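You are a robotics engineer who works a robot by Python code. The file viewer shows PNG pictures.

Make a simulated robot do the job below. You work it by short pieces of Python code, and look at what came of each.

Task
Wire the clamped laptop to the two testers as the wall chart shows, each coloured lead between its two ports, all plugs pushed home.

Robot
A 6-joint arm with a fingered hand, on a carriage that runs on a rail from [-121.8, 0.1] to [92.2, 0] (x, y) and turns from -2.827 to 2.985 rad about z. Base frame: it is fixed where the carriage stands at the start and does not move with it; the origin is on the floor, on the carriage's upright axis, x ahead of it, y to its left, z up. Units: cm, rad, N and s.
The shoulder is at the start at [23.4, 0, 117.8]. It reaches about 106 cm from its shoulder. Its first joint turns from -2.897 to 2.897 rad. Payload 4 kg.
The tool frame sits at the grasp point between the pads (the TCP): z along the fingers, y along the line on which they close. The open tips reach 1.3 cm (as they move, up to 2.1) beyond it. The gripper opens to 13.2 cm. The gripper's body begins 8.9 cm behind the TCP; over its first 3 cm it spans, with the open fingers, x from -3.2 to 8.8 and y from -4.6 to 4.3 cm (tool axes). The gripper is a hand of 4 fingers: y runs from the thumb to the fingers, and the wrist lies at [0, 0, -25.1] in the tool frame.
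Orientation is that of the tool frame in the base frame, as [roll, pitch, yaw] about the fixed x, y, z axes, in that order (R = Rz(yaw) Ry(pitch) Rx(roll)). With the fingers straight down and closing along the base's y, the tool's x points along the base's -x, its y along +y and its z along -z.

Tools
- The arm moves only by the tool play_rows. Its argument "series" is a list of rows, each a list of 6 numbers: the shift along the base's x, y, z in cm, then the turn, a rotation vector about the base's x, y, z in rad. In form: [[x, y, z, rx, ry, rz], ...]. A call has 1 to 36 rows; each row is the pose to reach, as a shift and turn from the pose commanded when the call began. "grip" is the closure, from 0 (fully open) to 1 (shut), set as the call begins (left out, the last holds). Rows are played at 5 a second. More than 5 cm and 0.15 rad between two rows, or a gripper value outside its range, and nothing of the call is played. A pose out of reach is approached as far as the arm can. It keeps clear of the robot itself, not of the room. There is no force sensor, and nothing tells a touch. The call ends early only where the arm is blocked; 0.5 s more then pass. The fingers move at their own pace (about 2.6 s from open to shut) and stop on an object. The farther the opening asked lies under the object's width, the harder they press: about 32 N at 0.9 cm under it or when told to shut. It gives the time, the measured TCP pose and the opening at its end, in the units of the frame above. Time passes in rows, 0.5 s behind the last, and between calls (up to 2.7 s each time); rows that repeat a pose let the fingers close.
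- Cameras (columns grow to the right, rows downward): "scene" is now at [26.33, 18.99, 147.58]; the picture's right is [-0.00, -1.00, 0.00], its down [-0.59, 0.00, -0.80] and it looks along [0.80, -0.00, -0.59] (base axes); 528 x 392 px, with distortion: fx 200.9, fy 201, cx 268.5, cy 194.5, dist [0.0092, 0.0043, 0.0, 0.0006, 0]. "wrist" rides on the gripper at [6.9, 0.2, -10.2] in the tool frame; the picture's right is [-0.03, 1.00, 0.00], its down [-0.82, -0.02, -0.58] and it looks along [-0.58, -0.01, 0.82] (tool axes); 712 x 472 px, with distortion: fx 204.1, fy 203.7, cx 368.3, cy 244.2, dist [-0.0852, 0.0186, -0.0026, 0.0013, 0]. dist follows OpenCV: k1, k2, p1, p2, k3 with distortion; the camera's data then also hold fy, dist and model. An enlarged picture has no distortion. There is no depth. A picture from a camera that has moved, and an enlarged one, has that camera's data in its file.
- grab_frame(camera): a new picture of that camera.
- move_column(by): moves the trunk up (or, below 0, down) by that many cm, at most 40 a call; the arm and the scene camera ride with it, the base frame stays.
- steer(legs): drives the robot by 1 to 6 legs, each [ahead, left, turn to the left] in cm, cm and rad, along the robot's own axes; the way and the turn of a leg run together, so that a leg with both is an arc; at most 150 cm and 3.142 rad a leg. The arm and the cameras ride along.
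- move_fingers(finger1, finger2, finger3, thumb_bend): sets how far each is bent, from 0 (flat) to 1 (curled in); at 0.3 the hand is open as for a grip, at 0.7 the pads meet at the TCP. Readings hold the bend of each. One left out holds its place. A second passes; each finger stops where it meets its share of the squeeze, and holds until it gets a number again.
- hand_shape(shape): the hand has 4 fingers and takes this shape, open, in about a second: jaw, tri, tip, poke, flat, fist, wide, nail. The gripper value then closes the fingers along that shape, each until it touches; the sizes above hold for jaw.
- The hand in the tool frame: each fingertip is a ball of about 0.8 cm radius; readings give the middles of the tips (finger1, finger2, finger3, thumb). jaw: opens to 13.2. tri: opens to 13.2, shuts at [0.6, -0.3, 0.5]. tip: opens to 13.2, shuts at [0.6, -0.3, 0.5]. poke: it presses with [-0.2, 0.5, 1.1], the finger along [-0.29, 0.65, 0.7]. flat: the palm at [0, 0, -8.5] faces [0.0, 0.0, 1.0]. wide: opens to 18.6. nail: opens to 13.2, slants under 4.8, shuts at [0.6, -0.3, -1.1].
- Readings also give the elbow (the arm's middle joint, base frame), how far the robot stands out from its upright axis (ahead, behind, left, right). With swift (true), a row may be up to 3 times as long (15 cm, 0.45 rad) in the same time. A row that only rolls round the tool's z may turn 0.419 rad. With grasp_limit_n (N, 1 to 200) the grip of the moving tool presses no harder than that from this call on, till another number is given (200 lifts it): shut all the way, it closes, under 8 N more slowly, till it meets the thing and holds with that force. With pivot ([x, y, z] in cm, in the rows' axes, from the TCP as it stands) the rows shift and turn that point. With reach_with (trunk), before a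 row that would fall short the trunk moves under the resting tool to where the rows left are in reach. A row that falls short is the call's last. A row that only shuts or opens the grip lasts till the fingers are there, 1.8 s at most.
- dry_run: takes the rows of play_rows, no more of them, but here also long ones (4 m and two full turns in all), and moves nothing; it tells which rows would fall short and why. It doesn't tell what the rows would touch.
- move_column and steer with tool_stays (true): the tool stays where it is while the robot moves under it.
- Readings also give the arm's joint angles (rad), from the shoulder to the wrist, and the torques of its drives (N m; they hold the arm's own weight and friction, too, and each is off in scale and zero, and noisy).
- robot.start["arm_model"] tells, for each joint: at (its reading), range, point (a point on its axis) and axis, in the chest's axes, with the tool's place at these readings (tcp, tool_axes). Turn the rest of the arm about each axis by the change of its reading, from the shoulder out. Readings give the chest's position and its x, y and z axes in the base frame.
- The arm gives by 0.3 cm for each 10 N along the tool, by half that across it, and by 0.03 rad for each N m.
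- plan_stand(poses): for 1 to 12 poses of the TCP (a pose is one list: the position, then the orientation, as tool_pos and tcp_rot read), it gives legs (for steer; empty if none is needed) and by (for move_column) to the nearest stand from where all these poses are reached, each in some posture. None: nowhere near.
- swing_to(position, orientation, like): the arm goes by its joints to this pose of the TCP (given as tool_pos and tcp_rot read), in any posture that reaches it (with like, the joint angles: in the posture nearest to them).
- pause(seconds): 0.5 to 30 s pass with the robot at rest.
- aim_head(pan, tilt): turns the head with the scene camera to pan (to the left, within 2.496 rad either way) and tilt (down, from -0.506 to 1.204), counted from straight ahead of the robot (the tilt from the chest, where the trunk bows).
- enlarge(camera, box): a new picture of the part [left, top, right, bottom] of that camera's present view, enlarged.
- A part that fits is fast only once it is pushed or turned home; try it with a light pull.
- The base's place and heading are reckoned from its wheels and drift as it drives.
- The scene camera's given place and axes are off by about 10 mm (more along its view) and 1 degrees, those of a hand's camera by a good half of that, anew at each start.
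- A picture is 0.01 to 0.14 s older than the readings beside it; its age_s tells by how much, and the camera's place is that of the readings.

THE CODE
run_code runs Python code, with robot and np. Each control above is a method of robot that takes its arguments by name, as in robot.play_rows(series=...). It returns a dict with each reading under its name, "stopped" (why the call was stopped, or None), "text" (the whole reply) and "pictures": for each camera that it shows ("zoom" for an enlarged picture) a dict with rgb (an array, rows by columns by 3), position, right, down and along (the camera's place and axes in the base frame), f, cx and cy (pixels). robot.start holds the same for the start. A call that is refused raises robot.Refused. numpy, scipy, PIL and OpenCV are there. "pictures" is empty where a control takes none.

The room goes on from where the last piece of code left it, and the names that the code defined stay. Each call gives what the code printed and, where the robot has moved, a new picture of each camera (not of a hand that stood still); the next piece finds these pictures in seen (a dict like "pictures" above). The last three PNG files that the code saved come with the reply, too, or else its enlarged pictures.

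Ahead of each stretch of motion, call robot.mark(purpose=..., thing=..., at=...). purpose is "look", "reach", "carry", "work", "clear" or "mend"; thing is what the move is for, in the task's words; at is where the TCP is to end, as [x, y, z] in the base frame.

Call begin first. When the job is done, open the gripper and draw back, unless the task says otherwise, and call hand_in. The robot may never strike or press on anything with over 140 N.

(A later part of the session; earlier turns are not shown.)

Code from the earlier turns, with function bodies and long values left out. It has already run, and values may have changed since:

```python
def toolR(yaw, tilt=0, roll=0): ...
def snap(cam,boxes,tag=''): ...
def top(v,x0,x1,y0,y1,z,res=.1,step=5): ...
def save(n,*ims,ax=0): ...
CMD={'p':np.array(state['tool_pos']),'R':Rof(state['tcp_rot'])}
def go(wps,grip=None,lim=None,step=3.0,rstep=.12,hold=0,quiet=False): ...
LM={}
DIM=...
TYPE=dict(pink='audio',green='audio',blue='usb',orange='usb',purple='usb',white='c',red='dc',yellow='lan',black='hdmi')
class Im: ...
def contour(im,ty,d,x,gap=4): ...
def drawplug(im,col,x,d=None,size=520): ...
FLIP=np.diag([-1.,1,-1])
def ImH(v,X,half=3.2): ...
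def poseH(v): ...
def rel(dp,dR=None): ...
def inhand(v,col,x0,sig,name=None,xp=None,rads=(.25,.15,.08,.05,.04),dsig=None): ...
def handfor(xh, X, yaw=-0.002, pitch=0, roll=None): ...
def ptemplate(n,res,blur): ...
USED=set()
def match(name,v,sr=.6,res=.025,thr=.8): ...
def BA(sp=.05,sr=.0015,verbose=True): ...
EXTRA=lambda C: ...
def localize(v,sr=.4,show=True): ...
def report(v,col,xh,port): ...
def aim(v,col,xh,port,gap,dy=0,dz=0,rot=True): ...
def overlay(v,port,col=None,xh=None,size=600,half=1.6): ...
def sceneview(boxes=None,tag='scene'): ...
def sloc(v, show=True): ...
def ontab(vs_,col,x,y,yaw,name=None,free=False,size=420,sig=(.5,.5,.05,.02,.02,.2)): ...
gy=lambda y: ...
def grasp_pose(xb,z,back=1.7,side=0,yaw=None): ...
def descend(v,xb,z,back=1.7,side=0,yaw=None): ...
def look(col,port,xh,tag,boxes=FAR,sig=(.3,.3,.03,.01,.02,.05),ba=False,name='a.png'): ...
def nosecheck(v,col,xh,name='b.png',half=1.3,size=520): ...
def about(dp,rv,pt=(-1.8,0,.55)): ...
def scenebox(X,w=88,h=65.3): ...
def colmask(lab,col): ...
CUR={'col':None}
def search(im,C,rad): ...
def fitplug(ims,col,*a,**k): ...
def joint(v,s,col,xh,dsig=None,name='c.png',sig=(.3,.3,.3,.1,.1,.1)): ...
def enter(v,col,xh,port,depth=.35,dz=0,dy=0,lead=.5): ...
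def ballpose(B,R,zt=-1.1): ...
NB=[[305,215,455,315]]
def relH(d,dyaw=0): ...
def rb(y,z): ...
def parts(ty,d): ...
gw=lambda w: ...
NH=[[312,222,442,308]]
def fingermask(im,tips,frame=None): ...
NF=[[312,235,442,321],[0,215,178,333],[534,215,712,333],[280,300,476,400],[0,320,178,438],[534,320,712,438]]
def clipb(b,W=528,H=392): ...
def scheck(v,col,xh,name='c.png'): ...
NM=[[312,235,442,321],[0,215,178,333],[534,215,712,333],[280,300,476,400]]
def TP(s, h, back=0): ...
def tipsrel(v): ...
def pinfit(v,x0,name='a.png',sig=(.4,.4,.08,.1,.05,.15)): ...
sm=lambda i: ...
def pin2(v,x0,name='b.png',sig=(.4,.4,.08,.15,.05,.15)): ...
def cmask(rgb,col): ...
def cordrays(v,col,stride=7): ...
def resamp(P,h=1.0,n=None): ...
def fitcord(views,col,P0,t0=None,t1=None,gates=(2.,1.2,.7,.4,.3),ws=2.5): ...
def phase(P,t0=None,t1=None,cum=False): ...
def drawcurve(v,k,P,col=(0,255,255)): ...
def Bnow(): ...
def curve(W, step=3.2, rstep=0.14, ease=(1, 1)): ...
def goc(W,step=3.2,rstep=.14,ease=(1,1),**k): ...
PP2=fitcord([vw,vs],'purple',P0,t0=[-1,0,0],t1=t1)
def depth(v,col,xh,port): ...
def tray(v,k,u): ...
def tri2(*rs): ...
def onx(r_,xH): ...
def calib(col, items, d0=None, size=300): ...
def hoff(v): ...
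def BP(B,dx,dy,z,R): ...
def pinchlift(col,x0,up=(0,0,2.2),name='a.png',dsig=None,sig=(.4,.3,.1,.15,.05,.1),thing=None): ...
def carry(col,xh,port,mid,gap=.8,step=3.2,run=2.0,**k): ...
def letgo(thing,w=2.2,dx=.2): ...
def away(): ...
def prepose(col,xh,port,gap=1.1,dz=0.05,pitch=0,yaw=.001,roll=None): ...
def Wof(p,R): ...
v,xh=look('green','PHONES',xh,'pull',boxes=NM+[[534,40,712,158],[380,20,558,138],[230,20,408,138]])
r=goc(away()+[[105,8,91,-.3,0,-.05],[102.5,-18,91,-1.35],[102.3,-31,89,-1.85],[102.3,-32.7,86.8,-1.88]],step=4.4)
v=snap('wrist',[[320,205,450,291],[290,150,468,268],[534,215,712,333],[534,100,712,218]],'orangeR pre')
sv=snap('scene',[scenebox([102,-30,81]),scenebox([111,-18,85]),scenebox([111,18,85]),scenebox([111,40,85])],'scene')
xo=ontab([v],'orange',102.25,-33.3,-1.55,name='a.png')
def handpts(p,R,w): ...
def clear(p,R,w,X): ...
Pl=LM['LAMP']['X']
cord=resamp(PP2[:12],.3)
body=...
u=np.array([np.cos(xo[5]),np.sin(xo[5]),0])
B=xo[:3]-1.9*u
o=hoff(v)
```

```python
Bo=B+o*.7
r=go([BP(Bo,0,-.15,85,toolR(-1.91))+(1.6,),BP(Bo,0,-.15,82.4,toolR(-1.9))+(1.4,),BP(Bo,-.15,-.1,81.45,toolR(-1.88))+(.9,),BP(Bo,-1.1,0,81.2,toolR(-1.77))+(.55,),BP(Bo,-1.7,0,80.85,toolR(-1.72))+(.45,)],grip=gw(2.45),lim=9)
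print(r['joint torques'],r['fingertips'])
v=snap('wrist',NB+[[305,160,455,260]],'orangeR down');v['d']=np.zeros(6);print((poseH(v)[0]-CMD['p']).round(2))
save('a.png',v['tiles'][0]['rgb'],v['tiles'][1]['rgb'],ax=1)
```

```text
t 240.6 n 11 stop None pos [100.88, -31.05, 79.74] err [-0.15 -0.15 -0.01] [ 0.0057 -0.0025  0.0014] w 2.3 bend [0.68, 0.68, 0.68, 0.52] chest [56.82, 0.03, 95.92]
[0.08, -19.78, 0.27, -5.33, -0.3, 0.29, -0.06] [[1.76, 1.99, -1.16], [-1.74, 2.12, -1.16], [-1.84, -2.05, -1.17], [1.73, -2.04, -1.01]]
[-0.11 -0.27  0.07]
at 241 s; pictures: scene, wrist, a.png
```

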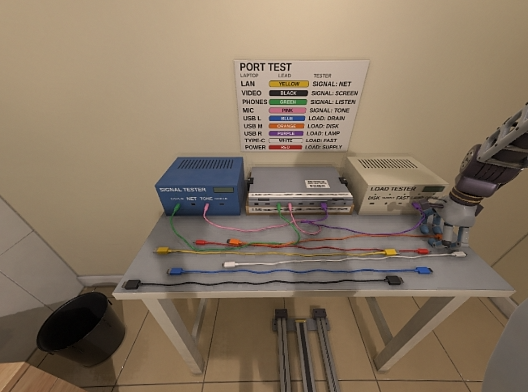

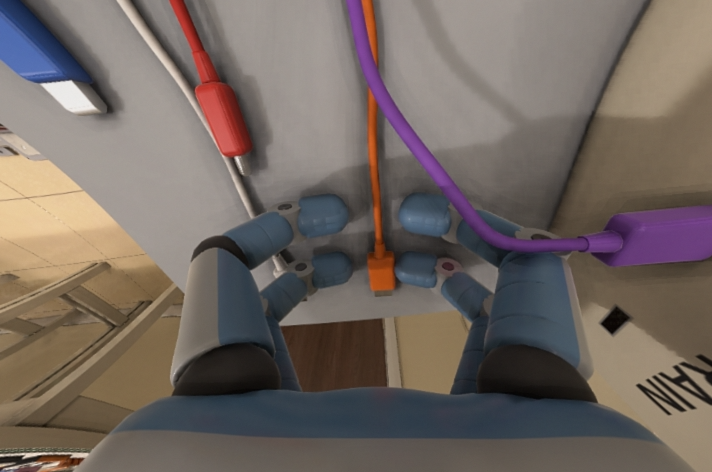

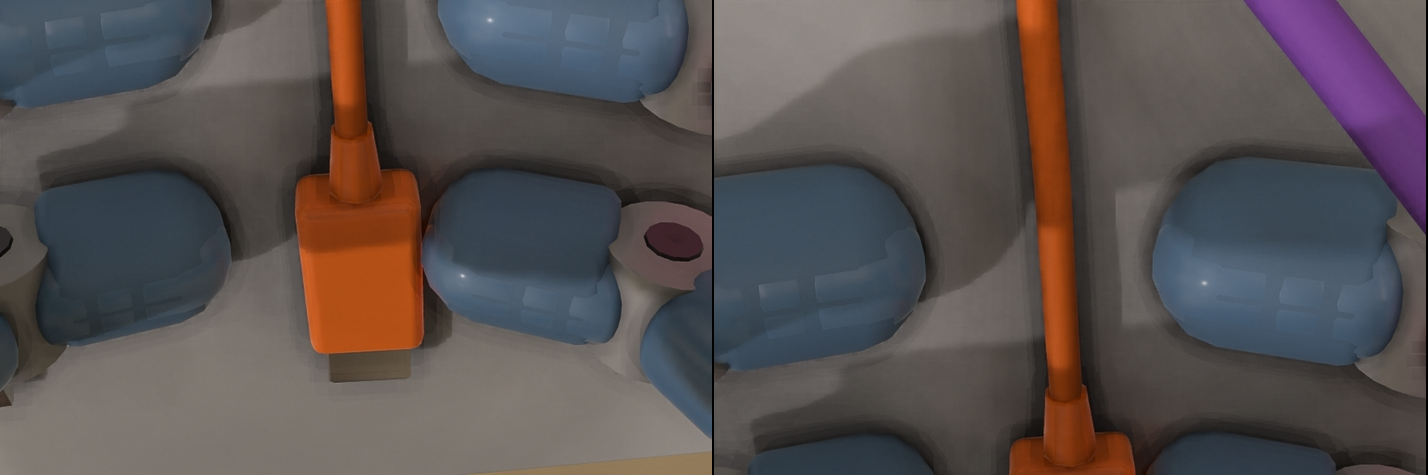

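```python
r=go([rel([.2,.3,0])])
robot.mark(purpose='carry',thing='orange lead, tester plug',at=[105.7,-15.3,84.5])
v,xh=pinchlift('orange',[3.75,0,.75,0,0,0],up=(-.9,0,2.2))
```

```text
t 241.1 n 1 stop None pos [101.17, -30.77, 79.74] err [-0.06 -0.17 -0.01] [ 0.0057 -0.0025  0.0014] w 2.42 bend [0.68, 0.68, 0.68, 0.52] chest [56.8, 0.02, 95.92]
t 242.3 n 3 stop None pos [101.24, -30.78, 79.69] err [ 0.01 -0.18 -0.06] [ 0.0085 -0.0039 -0.0016] w 0.82 bend [0.74, 0.71, 0.71, 0.6] chest [56.81, 0.03, 95.92]
t 243.5 n 3 stop None pos [100.15, -30.51, 81.85] err [-0.18  0.09 -0.1 ] [ 0.0057 -0.0025  0.0014] w 0.26 bend [0.75, 0.72, 0.72, 0.62] chest [56.82, 0.03, 95.92]
[[1.78, 0.56, -1.02], [-1.79, 1.36, -1.11], [-1.74, -1.38, -1.05], [1.8, -0.69, -1.03]]
orange in hand [ 4.024 -0.089  0.783 -0.127 -0.019 -0.001] sd [0.118 0.069 0.094 0.048 0.04  0.061] tip [ 4.924 -0.09   0.8  ]
at 244 s; pictures: scene, wrist, a.png
```

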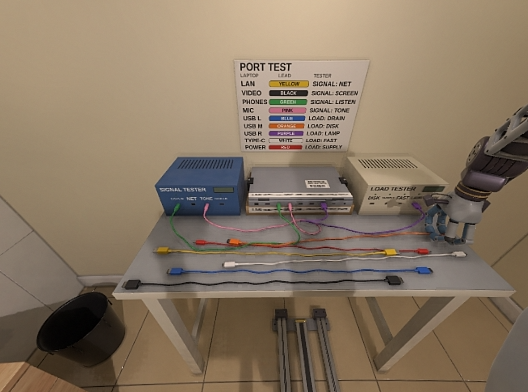

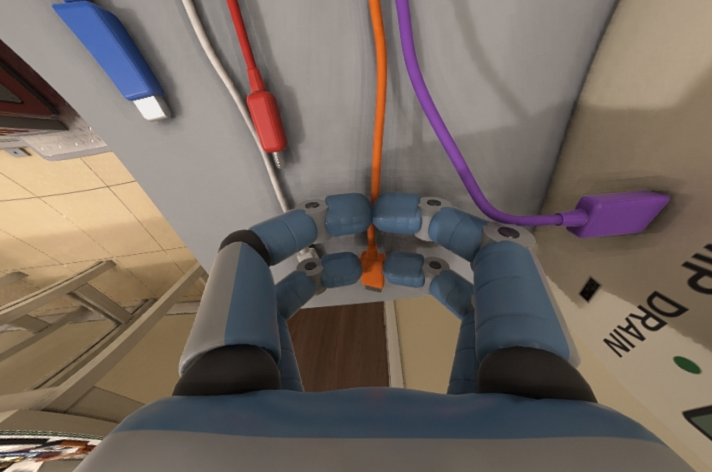

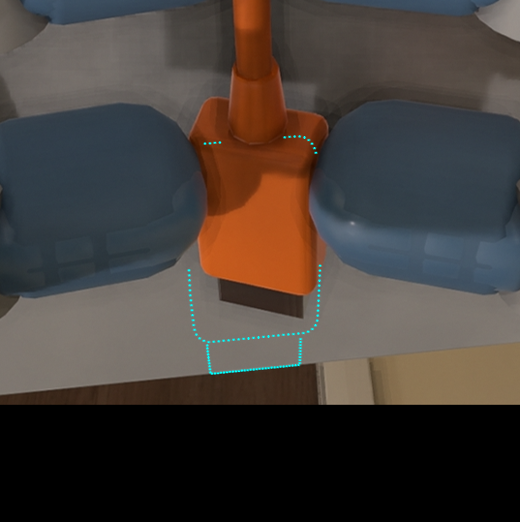

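```python
def score(v,col,x):
    im=ImH(v,np.array(x[:3])-[.7,0,0]);fingermask(im,v['tips']);CUR['col']=col
    C,_=contour(im,TYPE[col],DIM[TYPE[col]],x);off,w=search(im,C,3);return float((w*(np.abs(off)<1.3)).sum()/max(len(C),1))
def inhand_g(v,col,x0,name='a.png',sig=(.4,.3,.2,.3,.08,.1),dxs=(0,-.35),rolls=(0,.3,-.3)):
    im=ImH(v,np.array(x0[:3])-[.7,0,0]);fingermask(im,v['tips']);res=[]
    for dx in dxs:
        for ro in rolls:
            xi=np.array(x0,float)+[dx,0,0,ro,0,0]
            x,d,sd=fitplug([im],col,xi,sig,xp=x0,rads=(.3,.2,.12,.08,.05,.04));res.append((score(v,col,x),x,sd))
    res.sort(key=lambda t:-t[0]);s_,x,sd=res[0];print(col,'in hand',x.round(3),'sd',sd[:6].round(3),'scores',[round(t[0],2) for t in res])
    if name: save(name,drawplug(im,col,x))
    return x
xh=inhand_g(v,'orange',[3.55,0,.65,0,0,0])
```

```text
orange in hand [3.712 0.06  0.134 0.286 0.14  0.037] sd [0.027 0.004 0.026 0.006 0.004 0.002] scores [0.84, 0.84, 0.82, 0.82, 0.82, 0.81]
at 244 s; pictures: a.png
```

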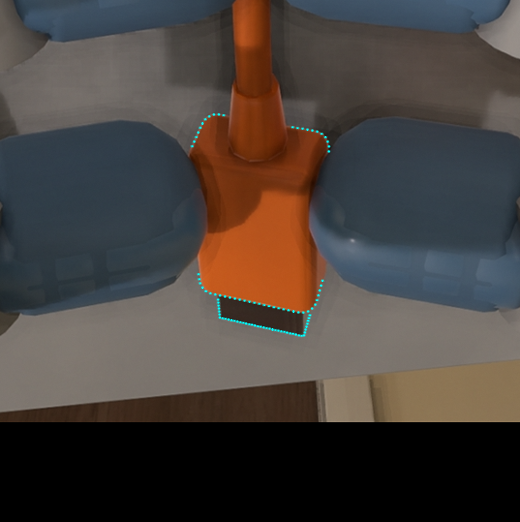

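```python
robot.mark(purpose='mend',thing='orange lead, tester plug',at=[100.3,-30.6,79.9])
r=go([rel([0,0,-1.45])+(.75,)])
r=go([rel([0,0,-.65])+(.35,)],grip=gw(1.95))
print(r['joint torques'],r['fingertips'])
v=snap('wrist',NB,'orangeR down2');v['d']=np.zeros(6)
x=inhand_g(v,'orange',[3.7,0,.75,0,0,0],rolls=(0,))
```

```text
t 244.5 n 2 stop None pos [100.17, -30.6, 80.41] err [-0.16 -0.   -0.09] [ 0.0057 -0.0025  0.0004] w 0.26 bend [0.75, 0.72, 0.72, 0.62] chest [56.82, 0.03, 95.92]
t 245.4 n 2 stop None pos [100.06, -30.55, 79.81] err [-0.27  0.05 -0.04] [ 0.0057 -0.0025  0.0004] w 2.0 bend [0.68, 0.7, 0.7, 0.53] chest [56.82, 0.03, 95.92]
[-0.61, -21.52, 0.2, -6.54, 0.1, -0.11, -0.11] [[1.79, 2.05, -1.1], [-1.8, 1.71, -1.11], [-1.84, -1.79, -1.15], [1.72, -1.8, -1.14]]
orange in hand [ 3.83   0.116  0.705 -0.006 -0.002  0.006] sd [0.022 0.004 0.019 0.008 0.005 0.002] scores [0.84, 0.4]
at 245 s; pictures: scene, wrist, a.png
```

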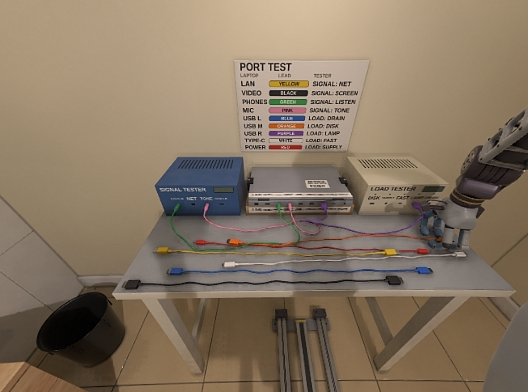

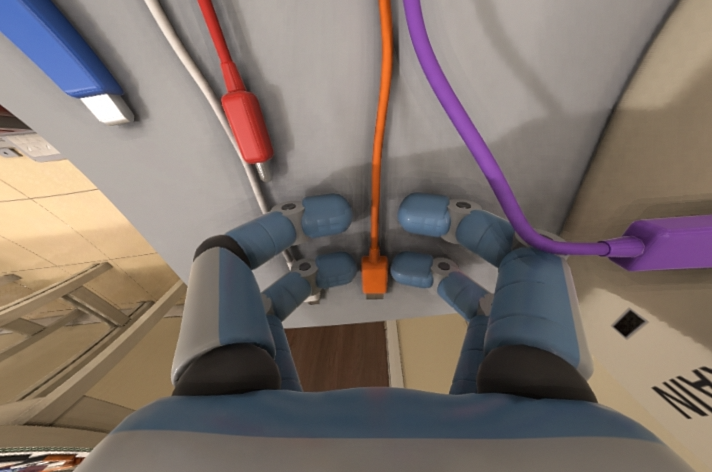

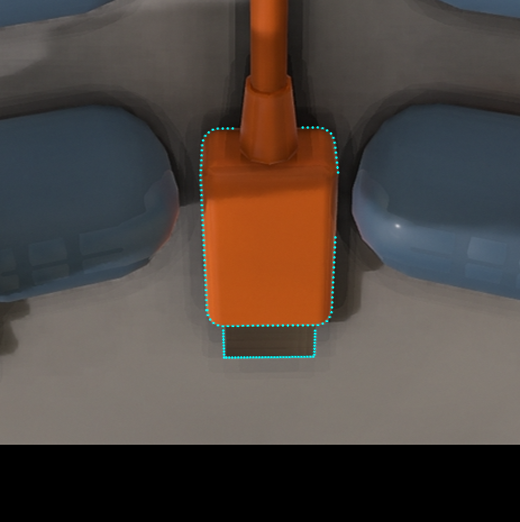

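```python
r=go([rel([0,0,-.04])],grip=1.0,lim=9,hold=3);print(r['fingertips'],r['joint torques'])
v=snap('wrist',NH,'orangeR grip');x=inhand_g(v,'orange',[3.8,0,.72,0,0,0],rolls=(0,),dxs=(0,))
```

```text
t 247.6 n 4 stop None pos [100.16, -30.44, 79.7] err [-0.17  0.16 -0.11] [ 0.0057 -0.0025  0.0004] w 0.18 bend [0.75, 0.72, 0.72, 0.62] chest [56.82, 0.03, 95.92]
[[1.81, 0.7, -1.0], [-1.85, 1.44, -1.08], [-1.78, -1.36, -1.1], [1.76, -0.66, -1.04]] [-0.86, -21.32, 0.22, -6.09, -0.01, 0.02, -0.13]
orange in hand [ 3.903  0.082  0.784 -0.    -0.04   0.02 ] sd [0.023 0.003 0.02  0.007 0.004 0.004] scores [0.82]
at 248 s; pictures: scene, wrist, a.png
```

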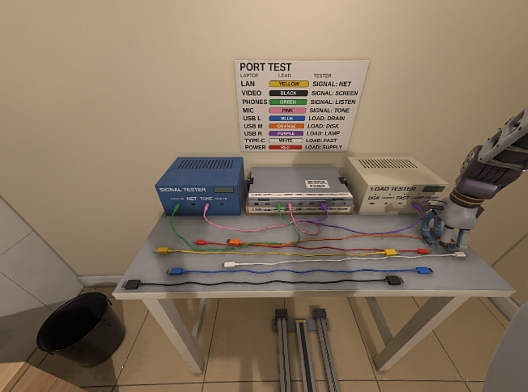

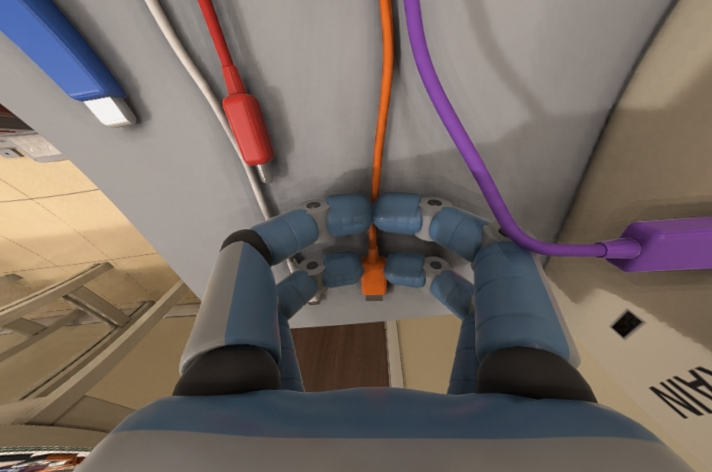

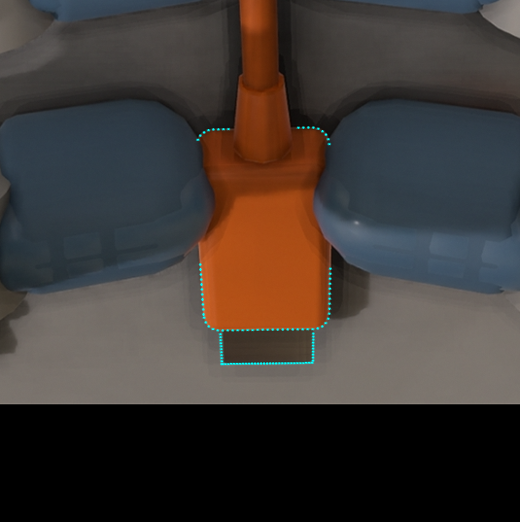

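```python
xh=x.copy()
robot.mark(purpose='carry',thing='orange lead, tester plug',at=[105.7,-15.3,84.5])
pp,Rp=prepose('orange',xh,'DISK',gap=.8);we=Wof(pp,Rp);w0=Wof(CMD['p'],CMD['R']);print(np.round(we,3))
lift=[rel([0,0,.7])+(.8,),rel([-.3,0,1.6])+(1.,)];w1=Wof(*lift[-1][:2])
r=go(lift+curve([w1,[99.2,-31.5,86.2,-1.6],[100,-26.5,89.5,-1.1],[102,-18.5,88.6,-.4],[we[0]-2.2,we[1],we[2]+.2,we[3]-.03,*we[4:]],we],ease=(0,1)),rstep=.149)
v,xh=look('orange','DISK',xh,'pre',boxes=NF)
sv=sceneview();sloc(sv,show=False);save('b.png',top(sv,84,113,-38,54,80.35,res=.08,step=5))
```

```text
[107.525 -15.396  85.674  -0.019  -0.04   -0.001]
t 251.5 n 17 stop None pos [105.43, -15.23, 84.51] err [-0.25  0.13 -0.14] [-0.0039  0.0036 -0.0009] w 0.12 bend [0.75, 0.72, 0.72, 0.62] chest [56.82, 0.03, 95.92]
loc 24 d [ 0.113  0.025  0.059  0.    -0.002 -0.001] res [0.8 3.1] ['USBL', 'USBM', 'DISK', 'SUPPLY', 'DRAIN']
orange in hand [ 3.936  0.081  0.757  0.    -0.046  0.02 ] sd [0.019 0.003 0.016 0.006 0.004 0.003] tip [4.834 0.099 0.799] 
tip-port [-0.82   0.044  0.047] front-port [-1.719  0.047  0.042] rpy [-0.002 -0.006 -0.003]
hand-cmd [-0.05  0.06  0.02]
at 252 s; pictures: scene, wrist, a.png, b.png
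```

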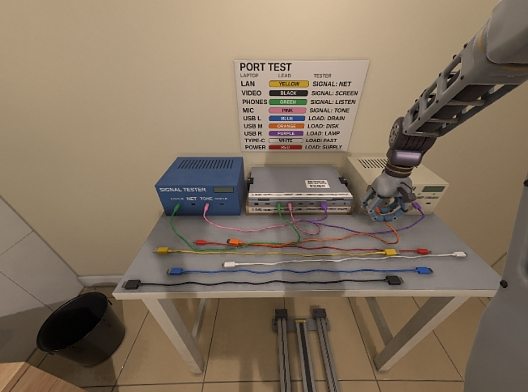

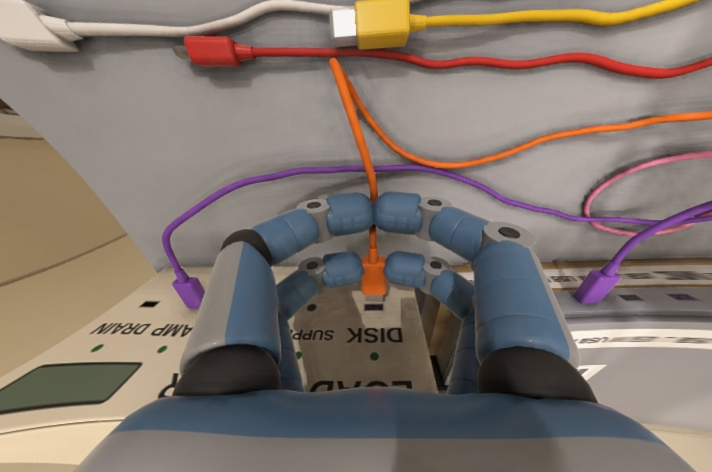

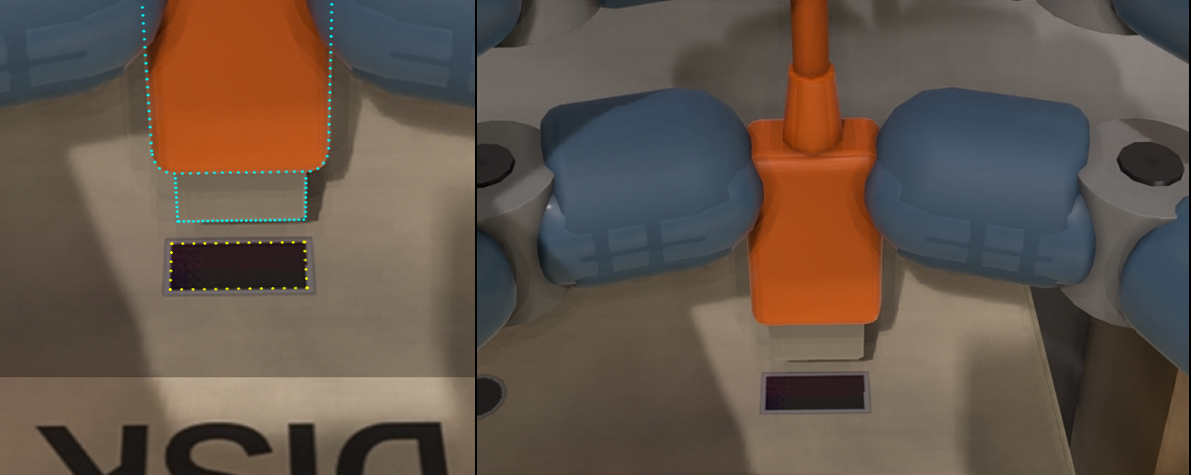

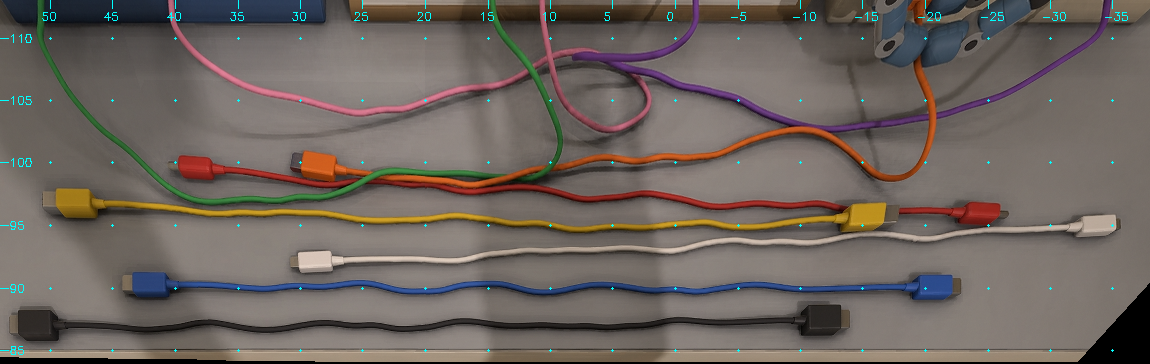

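```python
robot.mark(purpose='work',thing='orange lead into load tester DISK',at=(CMD['p']+[1.7,0,0]).tolist())
w=aim(v,'orange',xh,'DISK',.12,dz=-.07);r=go([w+(.45,)]);print(r['joint torques'])
v,xh=look('orange','DISK',xh,'near',boxes=NM)
```

```text
t 252.2 n 2 stop None pos [106.27, -15.3, 84.63] err [-0.11  0.12  0.07] [-0.005  -0.0033  0.0015] w 0.12 bend [0.75, 0.72, 0.72, 0.62] chest [56.82, 0.03, 95.92]
[-1.23, -19.95, -0.03, -6.3, -0.08, 0.06, -0.04]
loc 12 d [-0.048  0.02  -0.016  0.    -0.002 -0.001] res [0.5 1.9] ['USBM', 'DRAIN']
orange in hand [ 3.94   0.082  0.753  0.    -0.046  0.02 ] sd [0.018 0.003 0.016 0.006 0.004 0.003] tip [4.839 0.1   0.795] 
tip-port [-0.108 -0.062  0.061] front-port [-1.008 -0.067  0.055] rpy [-0.002 -0.006  0.005]
hand-cmd [-0.04 -0.03  0.13]
at 252 s; pictures: scene, wrist, a.png
```

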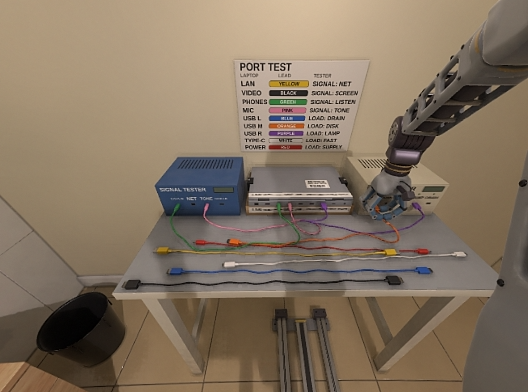

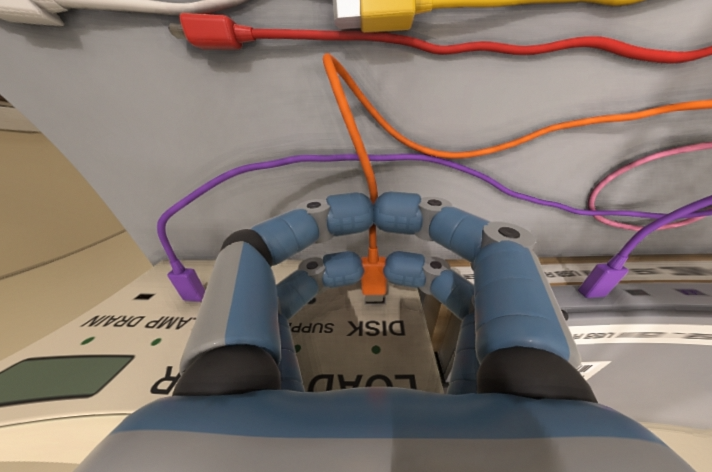

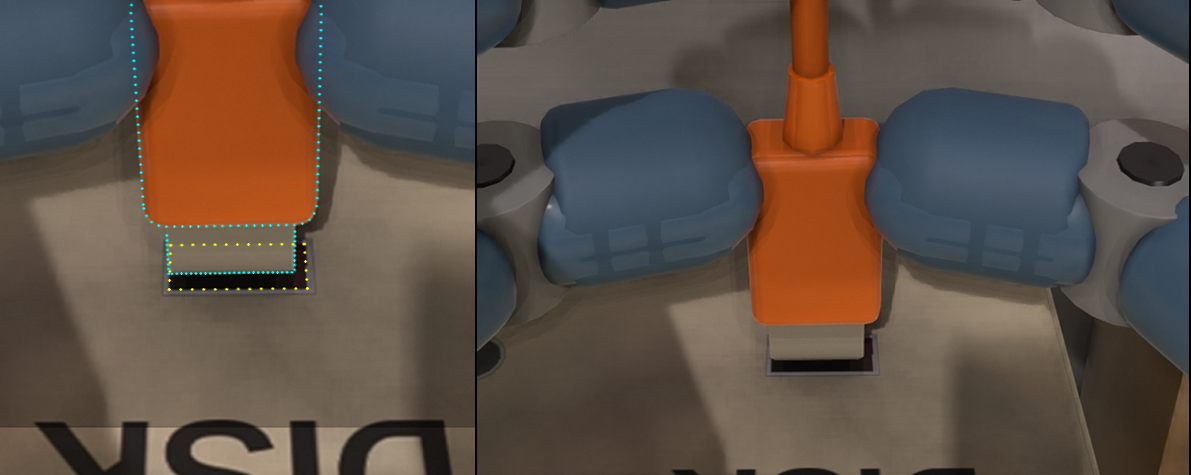

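```python
r=go([rel([.06,.05,-.06])+(.3,),rel([.7,.06,-.09])+(.32,)]);print(r['joint torques'])
CUR['nonose']=True
v,xh=look('orange','DISK',xh,'enter',boxes=NM);print('depth',depth(v,'orange',xh,'DISK'))
```

```text
t 253.3 n 4 stop None pos [106.8, -15.38, 84.46] err [-0.28 -0.02 -0.01] [-0.003  -0.0023  0.0044] w 0.12 bend [0.75, 0.72, 0.72, 0.62] chest [56.7, -0.01, 95.98]
[-1.73, -20.93, 0.06, -9.34, 0.38, -1.81, -0.09]
loc 12 d [-0.086  0.072 -0.001 -0.    -0.001  0.   ] res [0.4 1.9] ['USBM', 'DRAIN']
orange in hand [ 3.917  0.111  0.78   0.004 -0.043  0.04 ] sd [0.029 0.006 0.024 0.008 0.018 0.006] tip [4.815 0.147 0.819] 
tip-port [ 0.349  0.006 -0.061] front-port [-0.551 -0.017 -0.064] rpy [ 0.003 -0.002  0.025]
hand-cmd [-0.26 -0.07  0.07]
depth -0.621
at 253 s; pictures: scene, wrist, a.png
```

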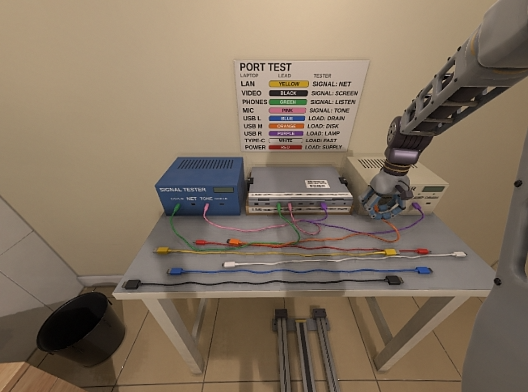

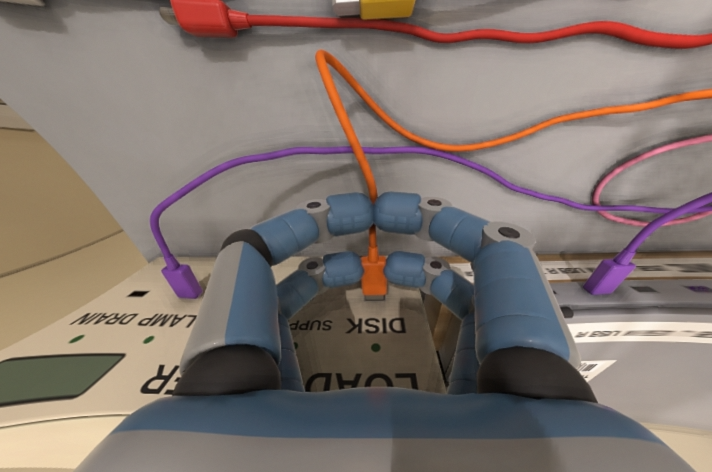

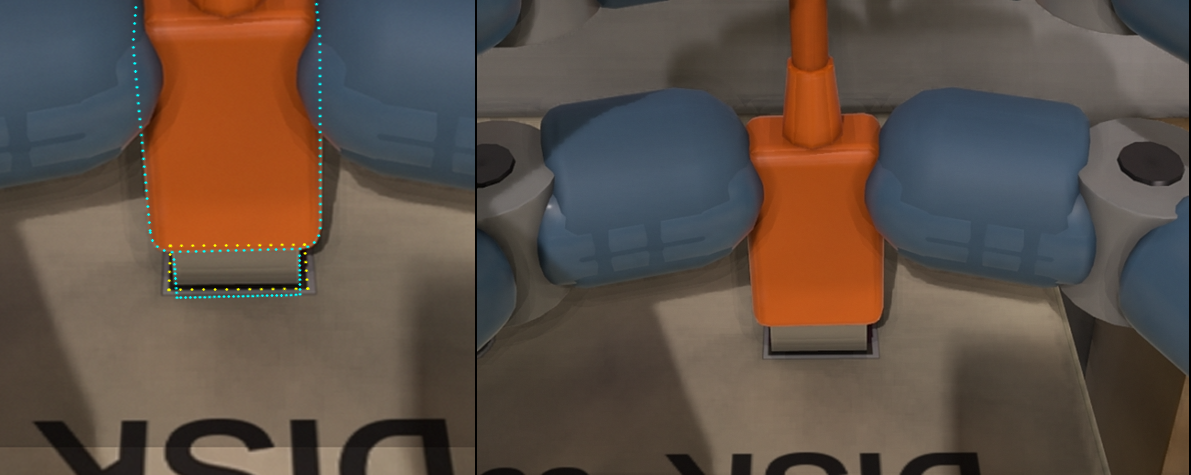

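```python
r=go([rel([0,0,0]),rel([1.15,.03,0])+(.3,)],grip=1.0,lim=32);print(r['joint torques'],r['fingertips'])
v,xh=look('orange','DISK',xh,'home',boxes=NM);print('depth',depth(v,'orange',xh,'DISK'))
```

```text
t 254.7 n 5 stop None pos [107.52, -15.33, 84.45] err [-0.71  0.   -0.02] [-0.0019  0.0037  0.0034] w 0.04 bend [0.75, 0.72, 0.73, 0.84] chest [56.65, -0.02, 95.99]
[-3.88, -21.29, 0.17, -15.4, 1.22, -5.41, -0.11] [[1.84, 0.57, -1.06], [-1.85, 1.44, -1.08], [-1.78, -1.36, -1.1], [1.75, -0.6, -0.98]]
loc 12 d [ 0.06   0.017  0.087 -0.001 -0.001  0.001] res [0.5 2.4] ['USBM', 'DRAIN']
orange in hand [ 3.893  0.099  0.804  0.006 -0.038  0.023] sd [0.032 0.008 0.027 0.008 0.02  0.01 ] tip [4.792 0.12  0.838] 
tip-port [ 0.959  0.007 -0.101] front-port [ 0.059 -0.002 -0.092] rpy [0.007 0.01  0.009]
hand-cmd [-0.78 -0.07  0.05]
depth -0.043
at 255 s; pictures: scene, wrist, a.png
```

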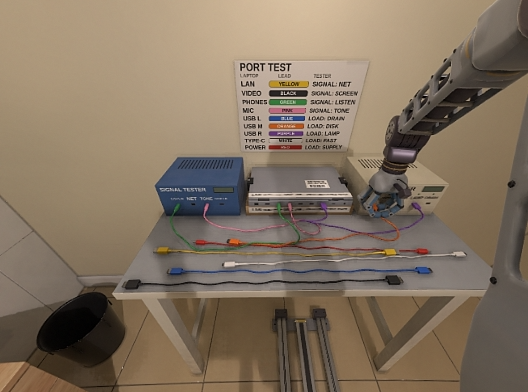

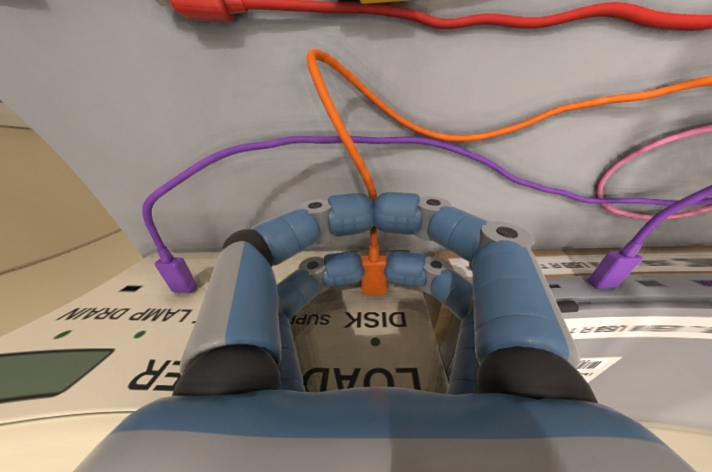

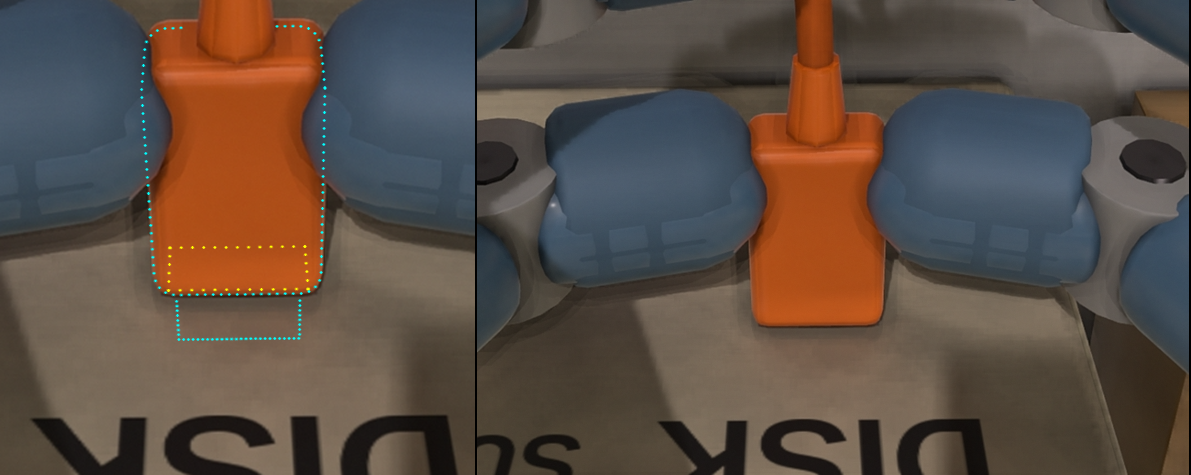

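```python
r=go([rel([-1.0,0,0])+(.5,)]);print(r['joint torques'])
v,xh=look('orange','DISK',xh,'pull',boxes=NM);print('depth',depth(v,'orange',xh,'DISK'))
sv=sceneview();sloc(sv,show=False)
xo=ontab([sv],'orange',99.7,28.5,1.45,name='b.png',sig=(.5,.5,.1,.4,.05,.2))
save('c.png',top(sv,92,110,-4,42,80.5,res=.04,step=2))
```

```text
t 255.3 n 2 stop None pos [107.31, -15.35, 84.53] err [ 0.08 -0.02  0.06] [-0.004  -0.0033  0.0035] w 0.04 bend [0.75, 0.72, 0.73, 0.84] chest [56.86, 0.05, 96.07]
[-0.91, -19.05, 0.12, -5.69, -0.22, 0.53, -0.02]
loc 12 d [-0.046 -0.016  0.023  0.     0.    -0.   ] res [0.7 3.5] ['USBM', 'DRAIN']
orange in hand [ 3.881  0.085  0.834  0.004 -0.048  0.013] sd [0.026 0.006 0.019 0.007 0.009 0.007] tip [4.78  0.097 0.878] 
tip-port [ 0.827 -0.     0.02 ] front-port [-0.073 -0.001  0.014] rpy [ 0.003 -0.006  0.001]
hand-cmd [ 0.1  -0.06  0.1 ]
depth -0.058
orange front [99.657 29.742 80.631 -0.002  0.012  1.392] sd [0.09 0.02 0.1  0.04 0.02 0.02]
at 256 s; pictures: scene, wrist, a.png, b.png, c.png
```

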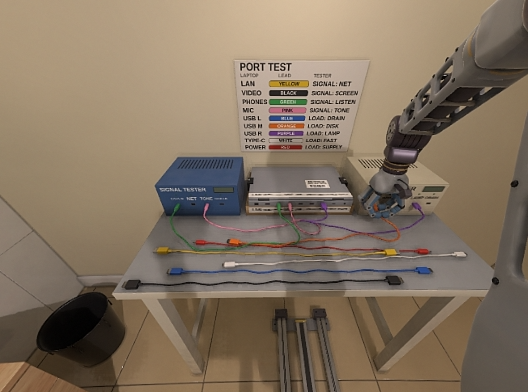

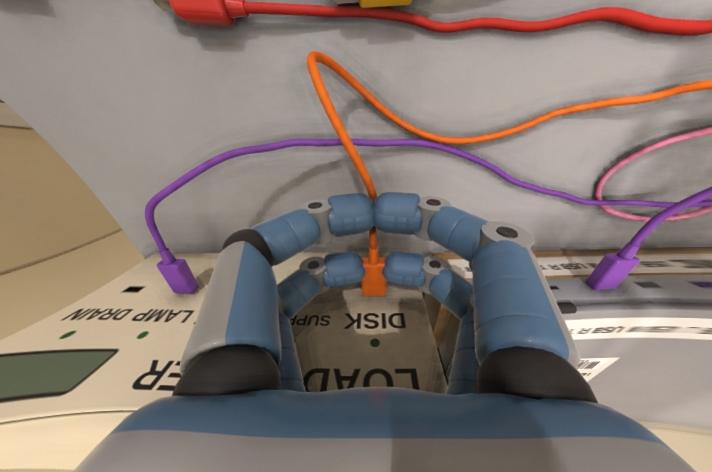

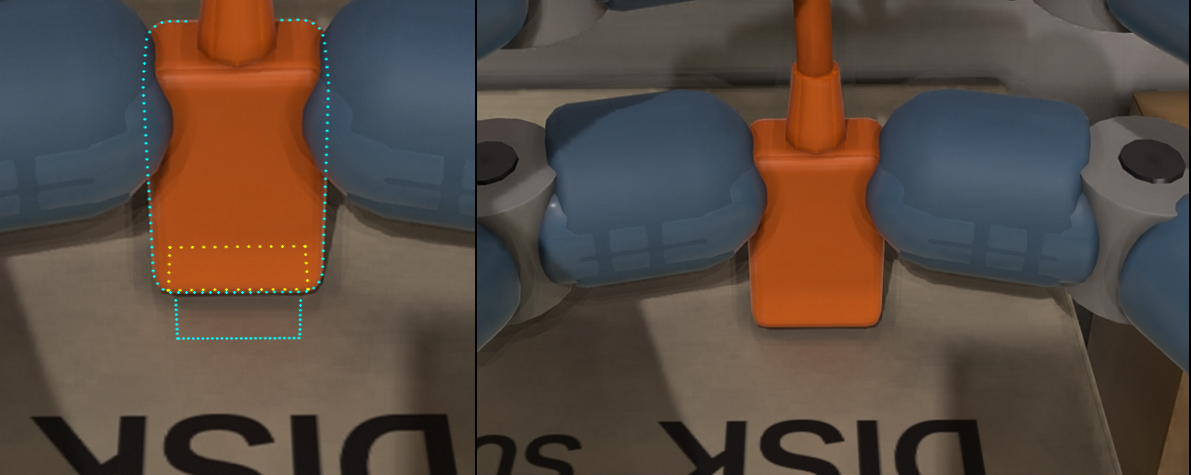

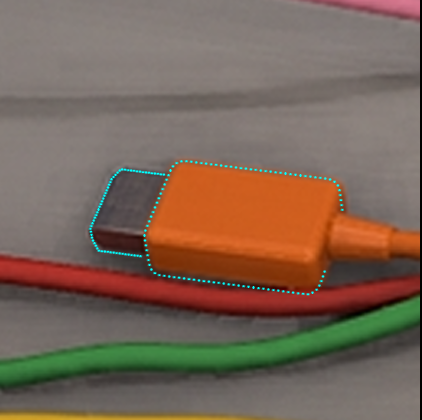

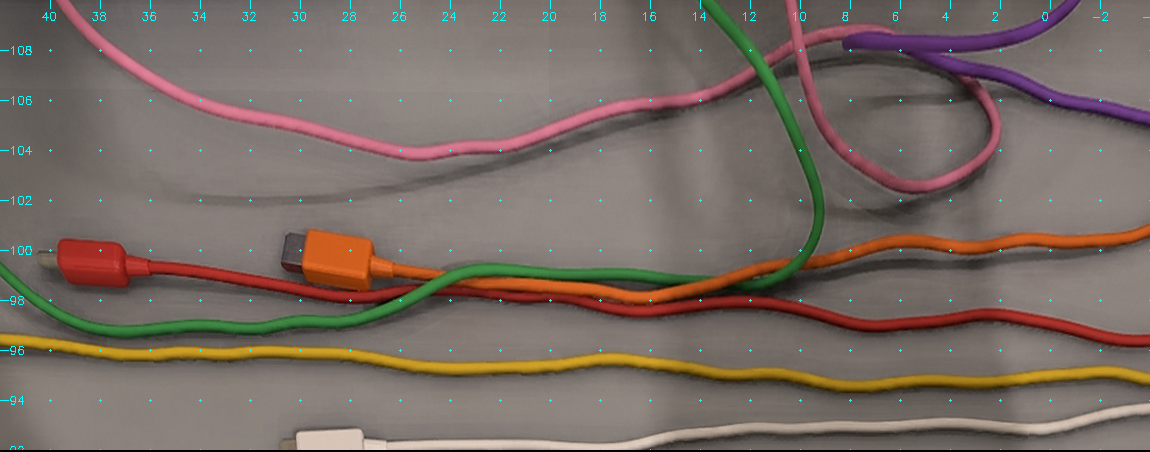

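```python
USED.add('DISK');CUR['nonose']=False
letgo('orange lead, tester plug',2.1)
u=np.array([np.cos(xo[5]),np.sin(xo[5]),0]);B=xo[:3]-1.8*u
robot.mark(purpose='reach',thing='orange lead, laptop plug',at=[B[0],B[1]-1.8,80.3])
r=goc(away()+[[105,-7,91,.2],[101.5,13,90.5,1.0,-.1],[B[0]+.1,B[1]-2,86,1.42,-.18],[B[0]+.1,B[1],83.6,1.45,-.18]],step=4.4)
v=snap('wrist',[[320,195,450,281],[290,130,468,248],[0,215,178,333],[110,200,288,318]],'orangeL pre');localize(v)
xo=ontab([v],'orange',*(xo[:2]-1.3*u[:2]),xo[5],name='b.png',sig=(.5,.5,.05,.2,.05,.2))
save('a.png',top(v,95,106,20,34,80.5,res=.025,step=1))
```

```text
t 257.2 n 3 stop None pos [107.37, -15.4, 84.52] err [-0.06 -0.07  0.05] [-0.004   0.0007  0.0025] w 2.13 bend [0.69, 0.68, 0.68, 0.53] chest [56.82, 0.04, 96.07]
t 260.6 n 15 stop None pos [99.06, 26.11, 83.02] err [-0.14  0.09  0.18] [-0.0043 -0.0021  0.0011] w 2.17 bend [0.69, 0.69, 0.69, 0.54] chest [56.82, 0.04, 96.07]
no marks
orange front [99.747 29.82  80.586 -0.003  0.003  1.387] sd [0.   0.01 0.02 0.01 0.01 0.  ]
at 261 s; pictures: scene, wrist, b.png, a.png
```

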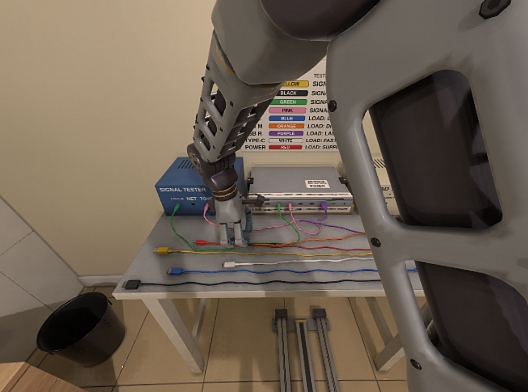

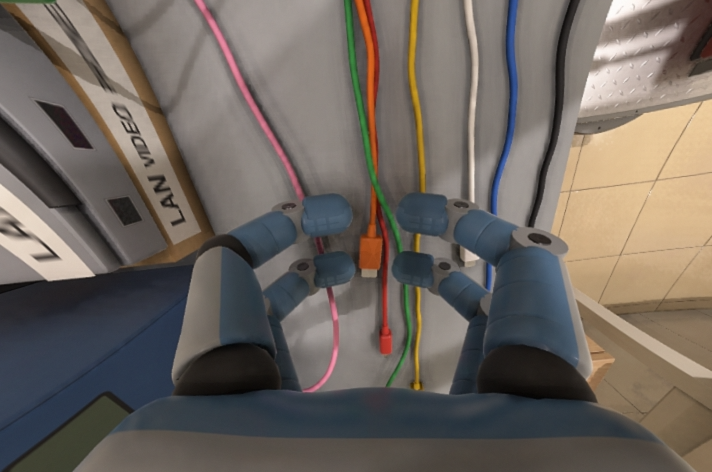

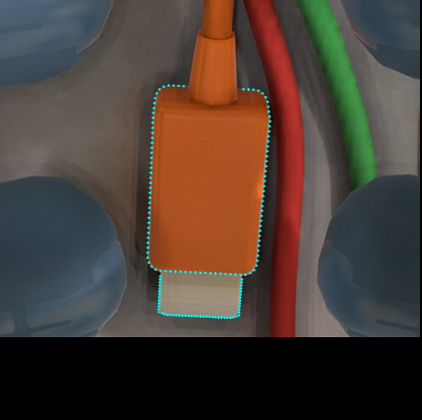

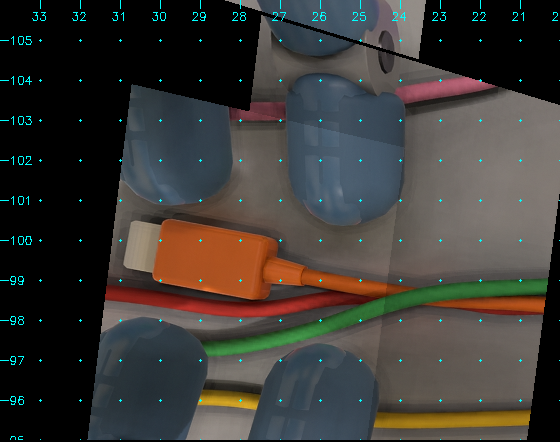

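```python
u=np.array([np.cos(xo[5]),np.sin(xo[5]),0]);B=xo[:3]-1.7*u;o=hoff(v);print(B,o);Bo=B+o
Rg=toolR(1.4,-.18)
r=go([BP(Bo,0,0,82.2,Rg)+(.8,),BP(Bo,.12,0,81.4,Rg)+(.8,),BP(Bo,1.3,-.15,81.25,toolR(1.33,-.18))+(.6,),BP(Bo,1.6,-.2,80.92,toolR(1.33,-.18))+(.45,)],grip=gw(1.95),lim=9)
print(r['joint torques'],r['fingertips'])
v=snap('wrist',[[305,200,455,300]],'orangeL down');v['d']=np.zeros(6);print((poseH(v)[0]-CMD['p']).round(2))
x=inhand_g(v,'orange',[3.5,.1,.9,0,-.18,0],rolls=(0,),name='b.png');save('a.png',v['tiles'][0]['rgb'])
```

```text
[99.43576172 28.14871275 80.58587631] [ 0.11618609 -0.30184524  0.        ]
t 262.5 n 7 stop None pos [100.39, 25.74, 80.09] err [-0.29  0.   -0.07] [-0.0018  0.001   0.0035] w 2.01 bend [0.7, 0.69, 0.7, 0.55] chest [56.81, 0.04, 96.07]
[0.39, -20.19, 0.18, -6.08, -0.39, -0.19, -0.12] [[1.8, 1.78, -1.13], [-1.79, 1.76, -1.09], [-1.79, -1.82, -1.18], [1.76, -1.86, -0.99]]
[-0.29  0.07  0.04]
orange in hand [ 3.647  0.284  1.055  0.001 -0.173 -0.025] sd [0.023 0.003 0.017 0.008 0.015 0.002] scores [0.68, 0.42]
at 263 s; pictures: scene, wrist, b.png, a.png
```

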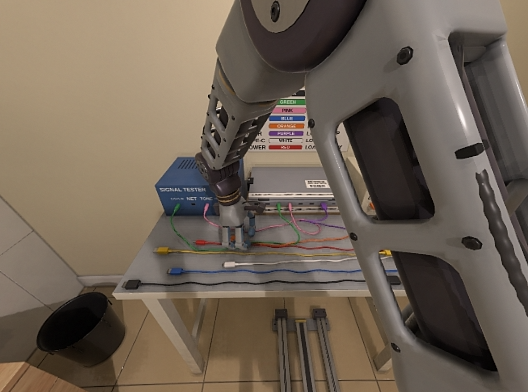

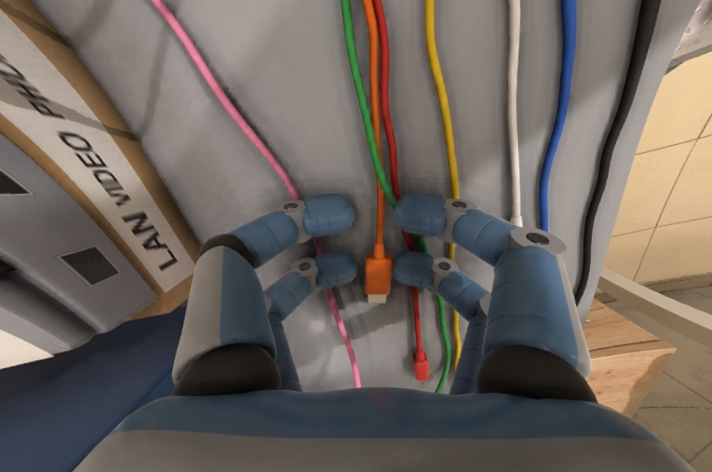

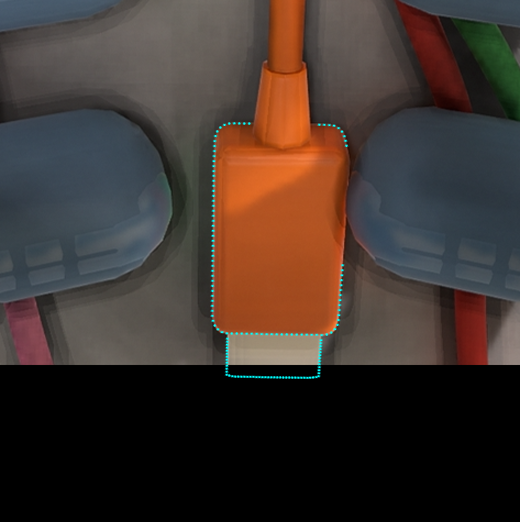

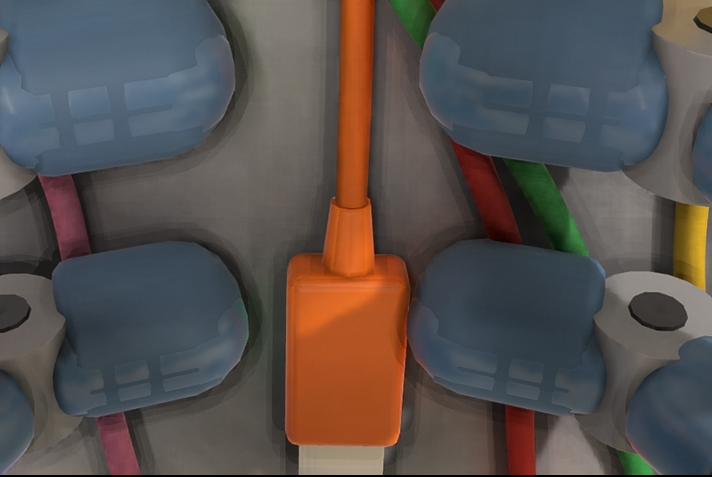

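```python
b=Bnow();print(b)
r=go([rel([0,0,0]),rel([0,0,0]),BP(b,.35,1.2,81.15,toolR(1.36,-.18))+(1.,),BP(b,.85,3.3,81.1,toolR(1.42,-.18))+(1.1,)],grip=gw(1.05),lim=9)
b=Bnow()
r=go([BP(b,0,-.1,81.12,toolR(1.42,-.08,-.03)),BP(b,0,-.15,81.0,toolR(1.42,0,-.07))],grip=gw(1.95),rstep=.1)
print(r['joint torques'],r['fingertips'])
v=snap('wrist',[[305,200,455,300],[305,230,455,330]],'orangeL down2');v['d']=np.zeros(6);print((poseH(v)[0]-CMD['p']).round(2))
x=inhand_g(v,'orange',[3.75,0,.65,0.07,0,0],rolls=(0,),name='b.png');save('a.png',v['tiles'][0]['rgb'])
```

```text
[101.15194781  27.64686751  80.92      ]
t 265.0 n 6 stop None pos [101.52, 29.05, 80.2] err [-0.19  0.05 -0.14] [-0.0031 -0.0001  0.0027] w 1.12 bend [0.72, 0.71, 0.72, 0.57] chest [56.82, 0.04, 96.07]
t 266.1 n 3 stop None pos [101.79, 29.04, 79.85] err [-0.02  0.03 -0.05] [-0.0019  0.0007 -0.0034] w 2.03 bend [0.7, 0.7, 0.7, 0.53] chest [56.81, 0.03, 96.07]
[-0.61, -19.84, 0.16, -5.46, -0.02, -0.37, -0.07] [[1.78, 1.76, -1.11], [-1.82, 1.7, -1.1], [-1.8, -1.83, -1.02], [1.75, -1.8, -1.09]]
[-0.16  0.26 -0.  ]
orange in hand [ 3.725 -0.134  0.615  0.066  0.014 -0.08 ] sd [0.018 0.003 0.016 0.008 0.004 0.002] scores [0.84, 0.6]
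at 266 s; pictures: scene, wrist, b.png, a.png
```

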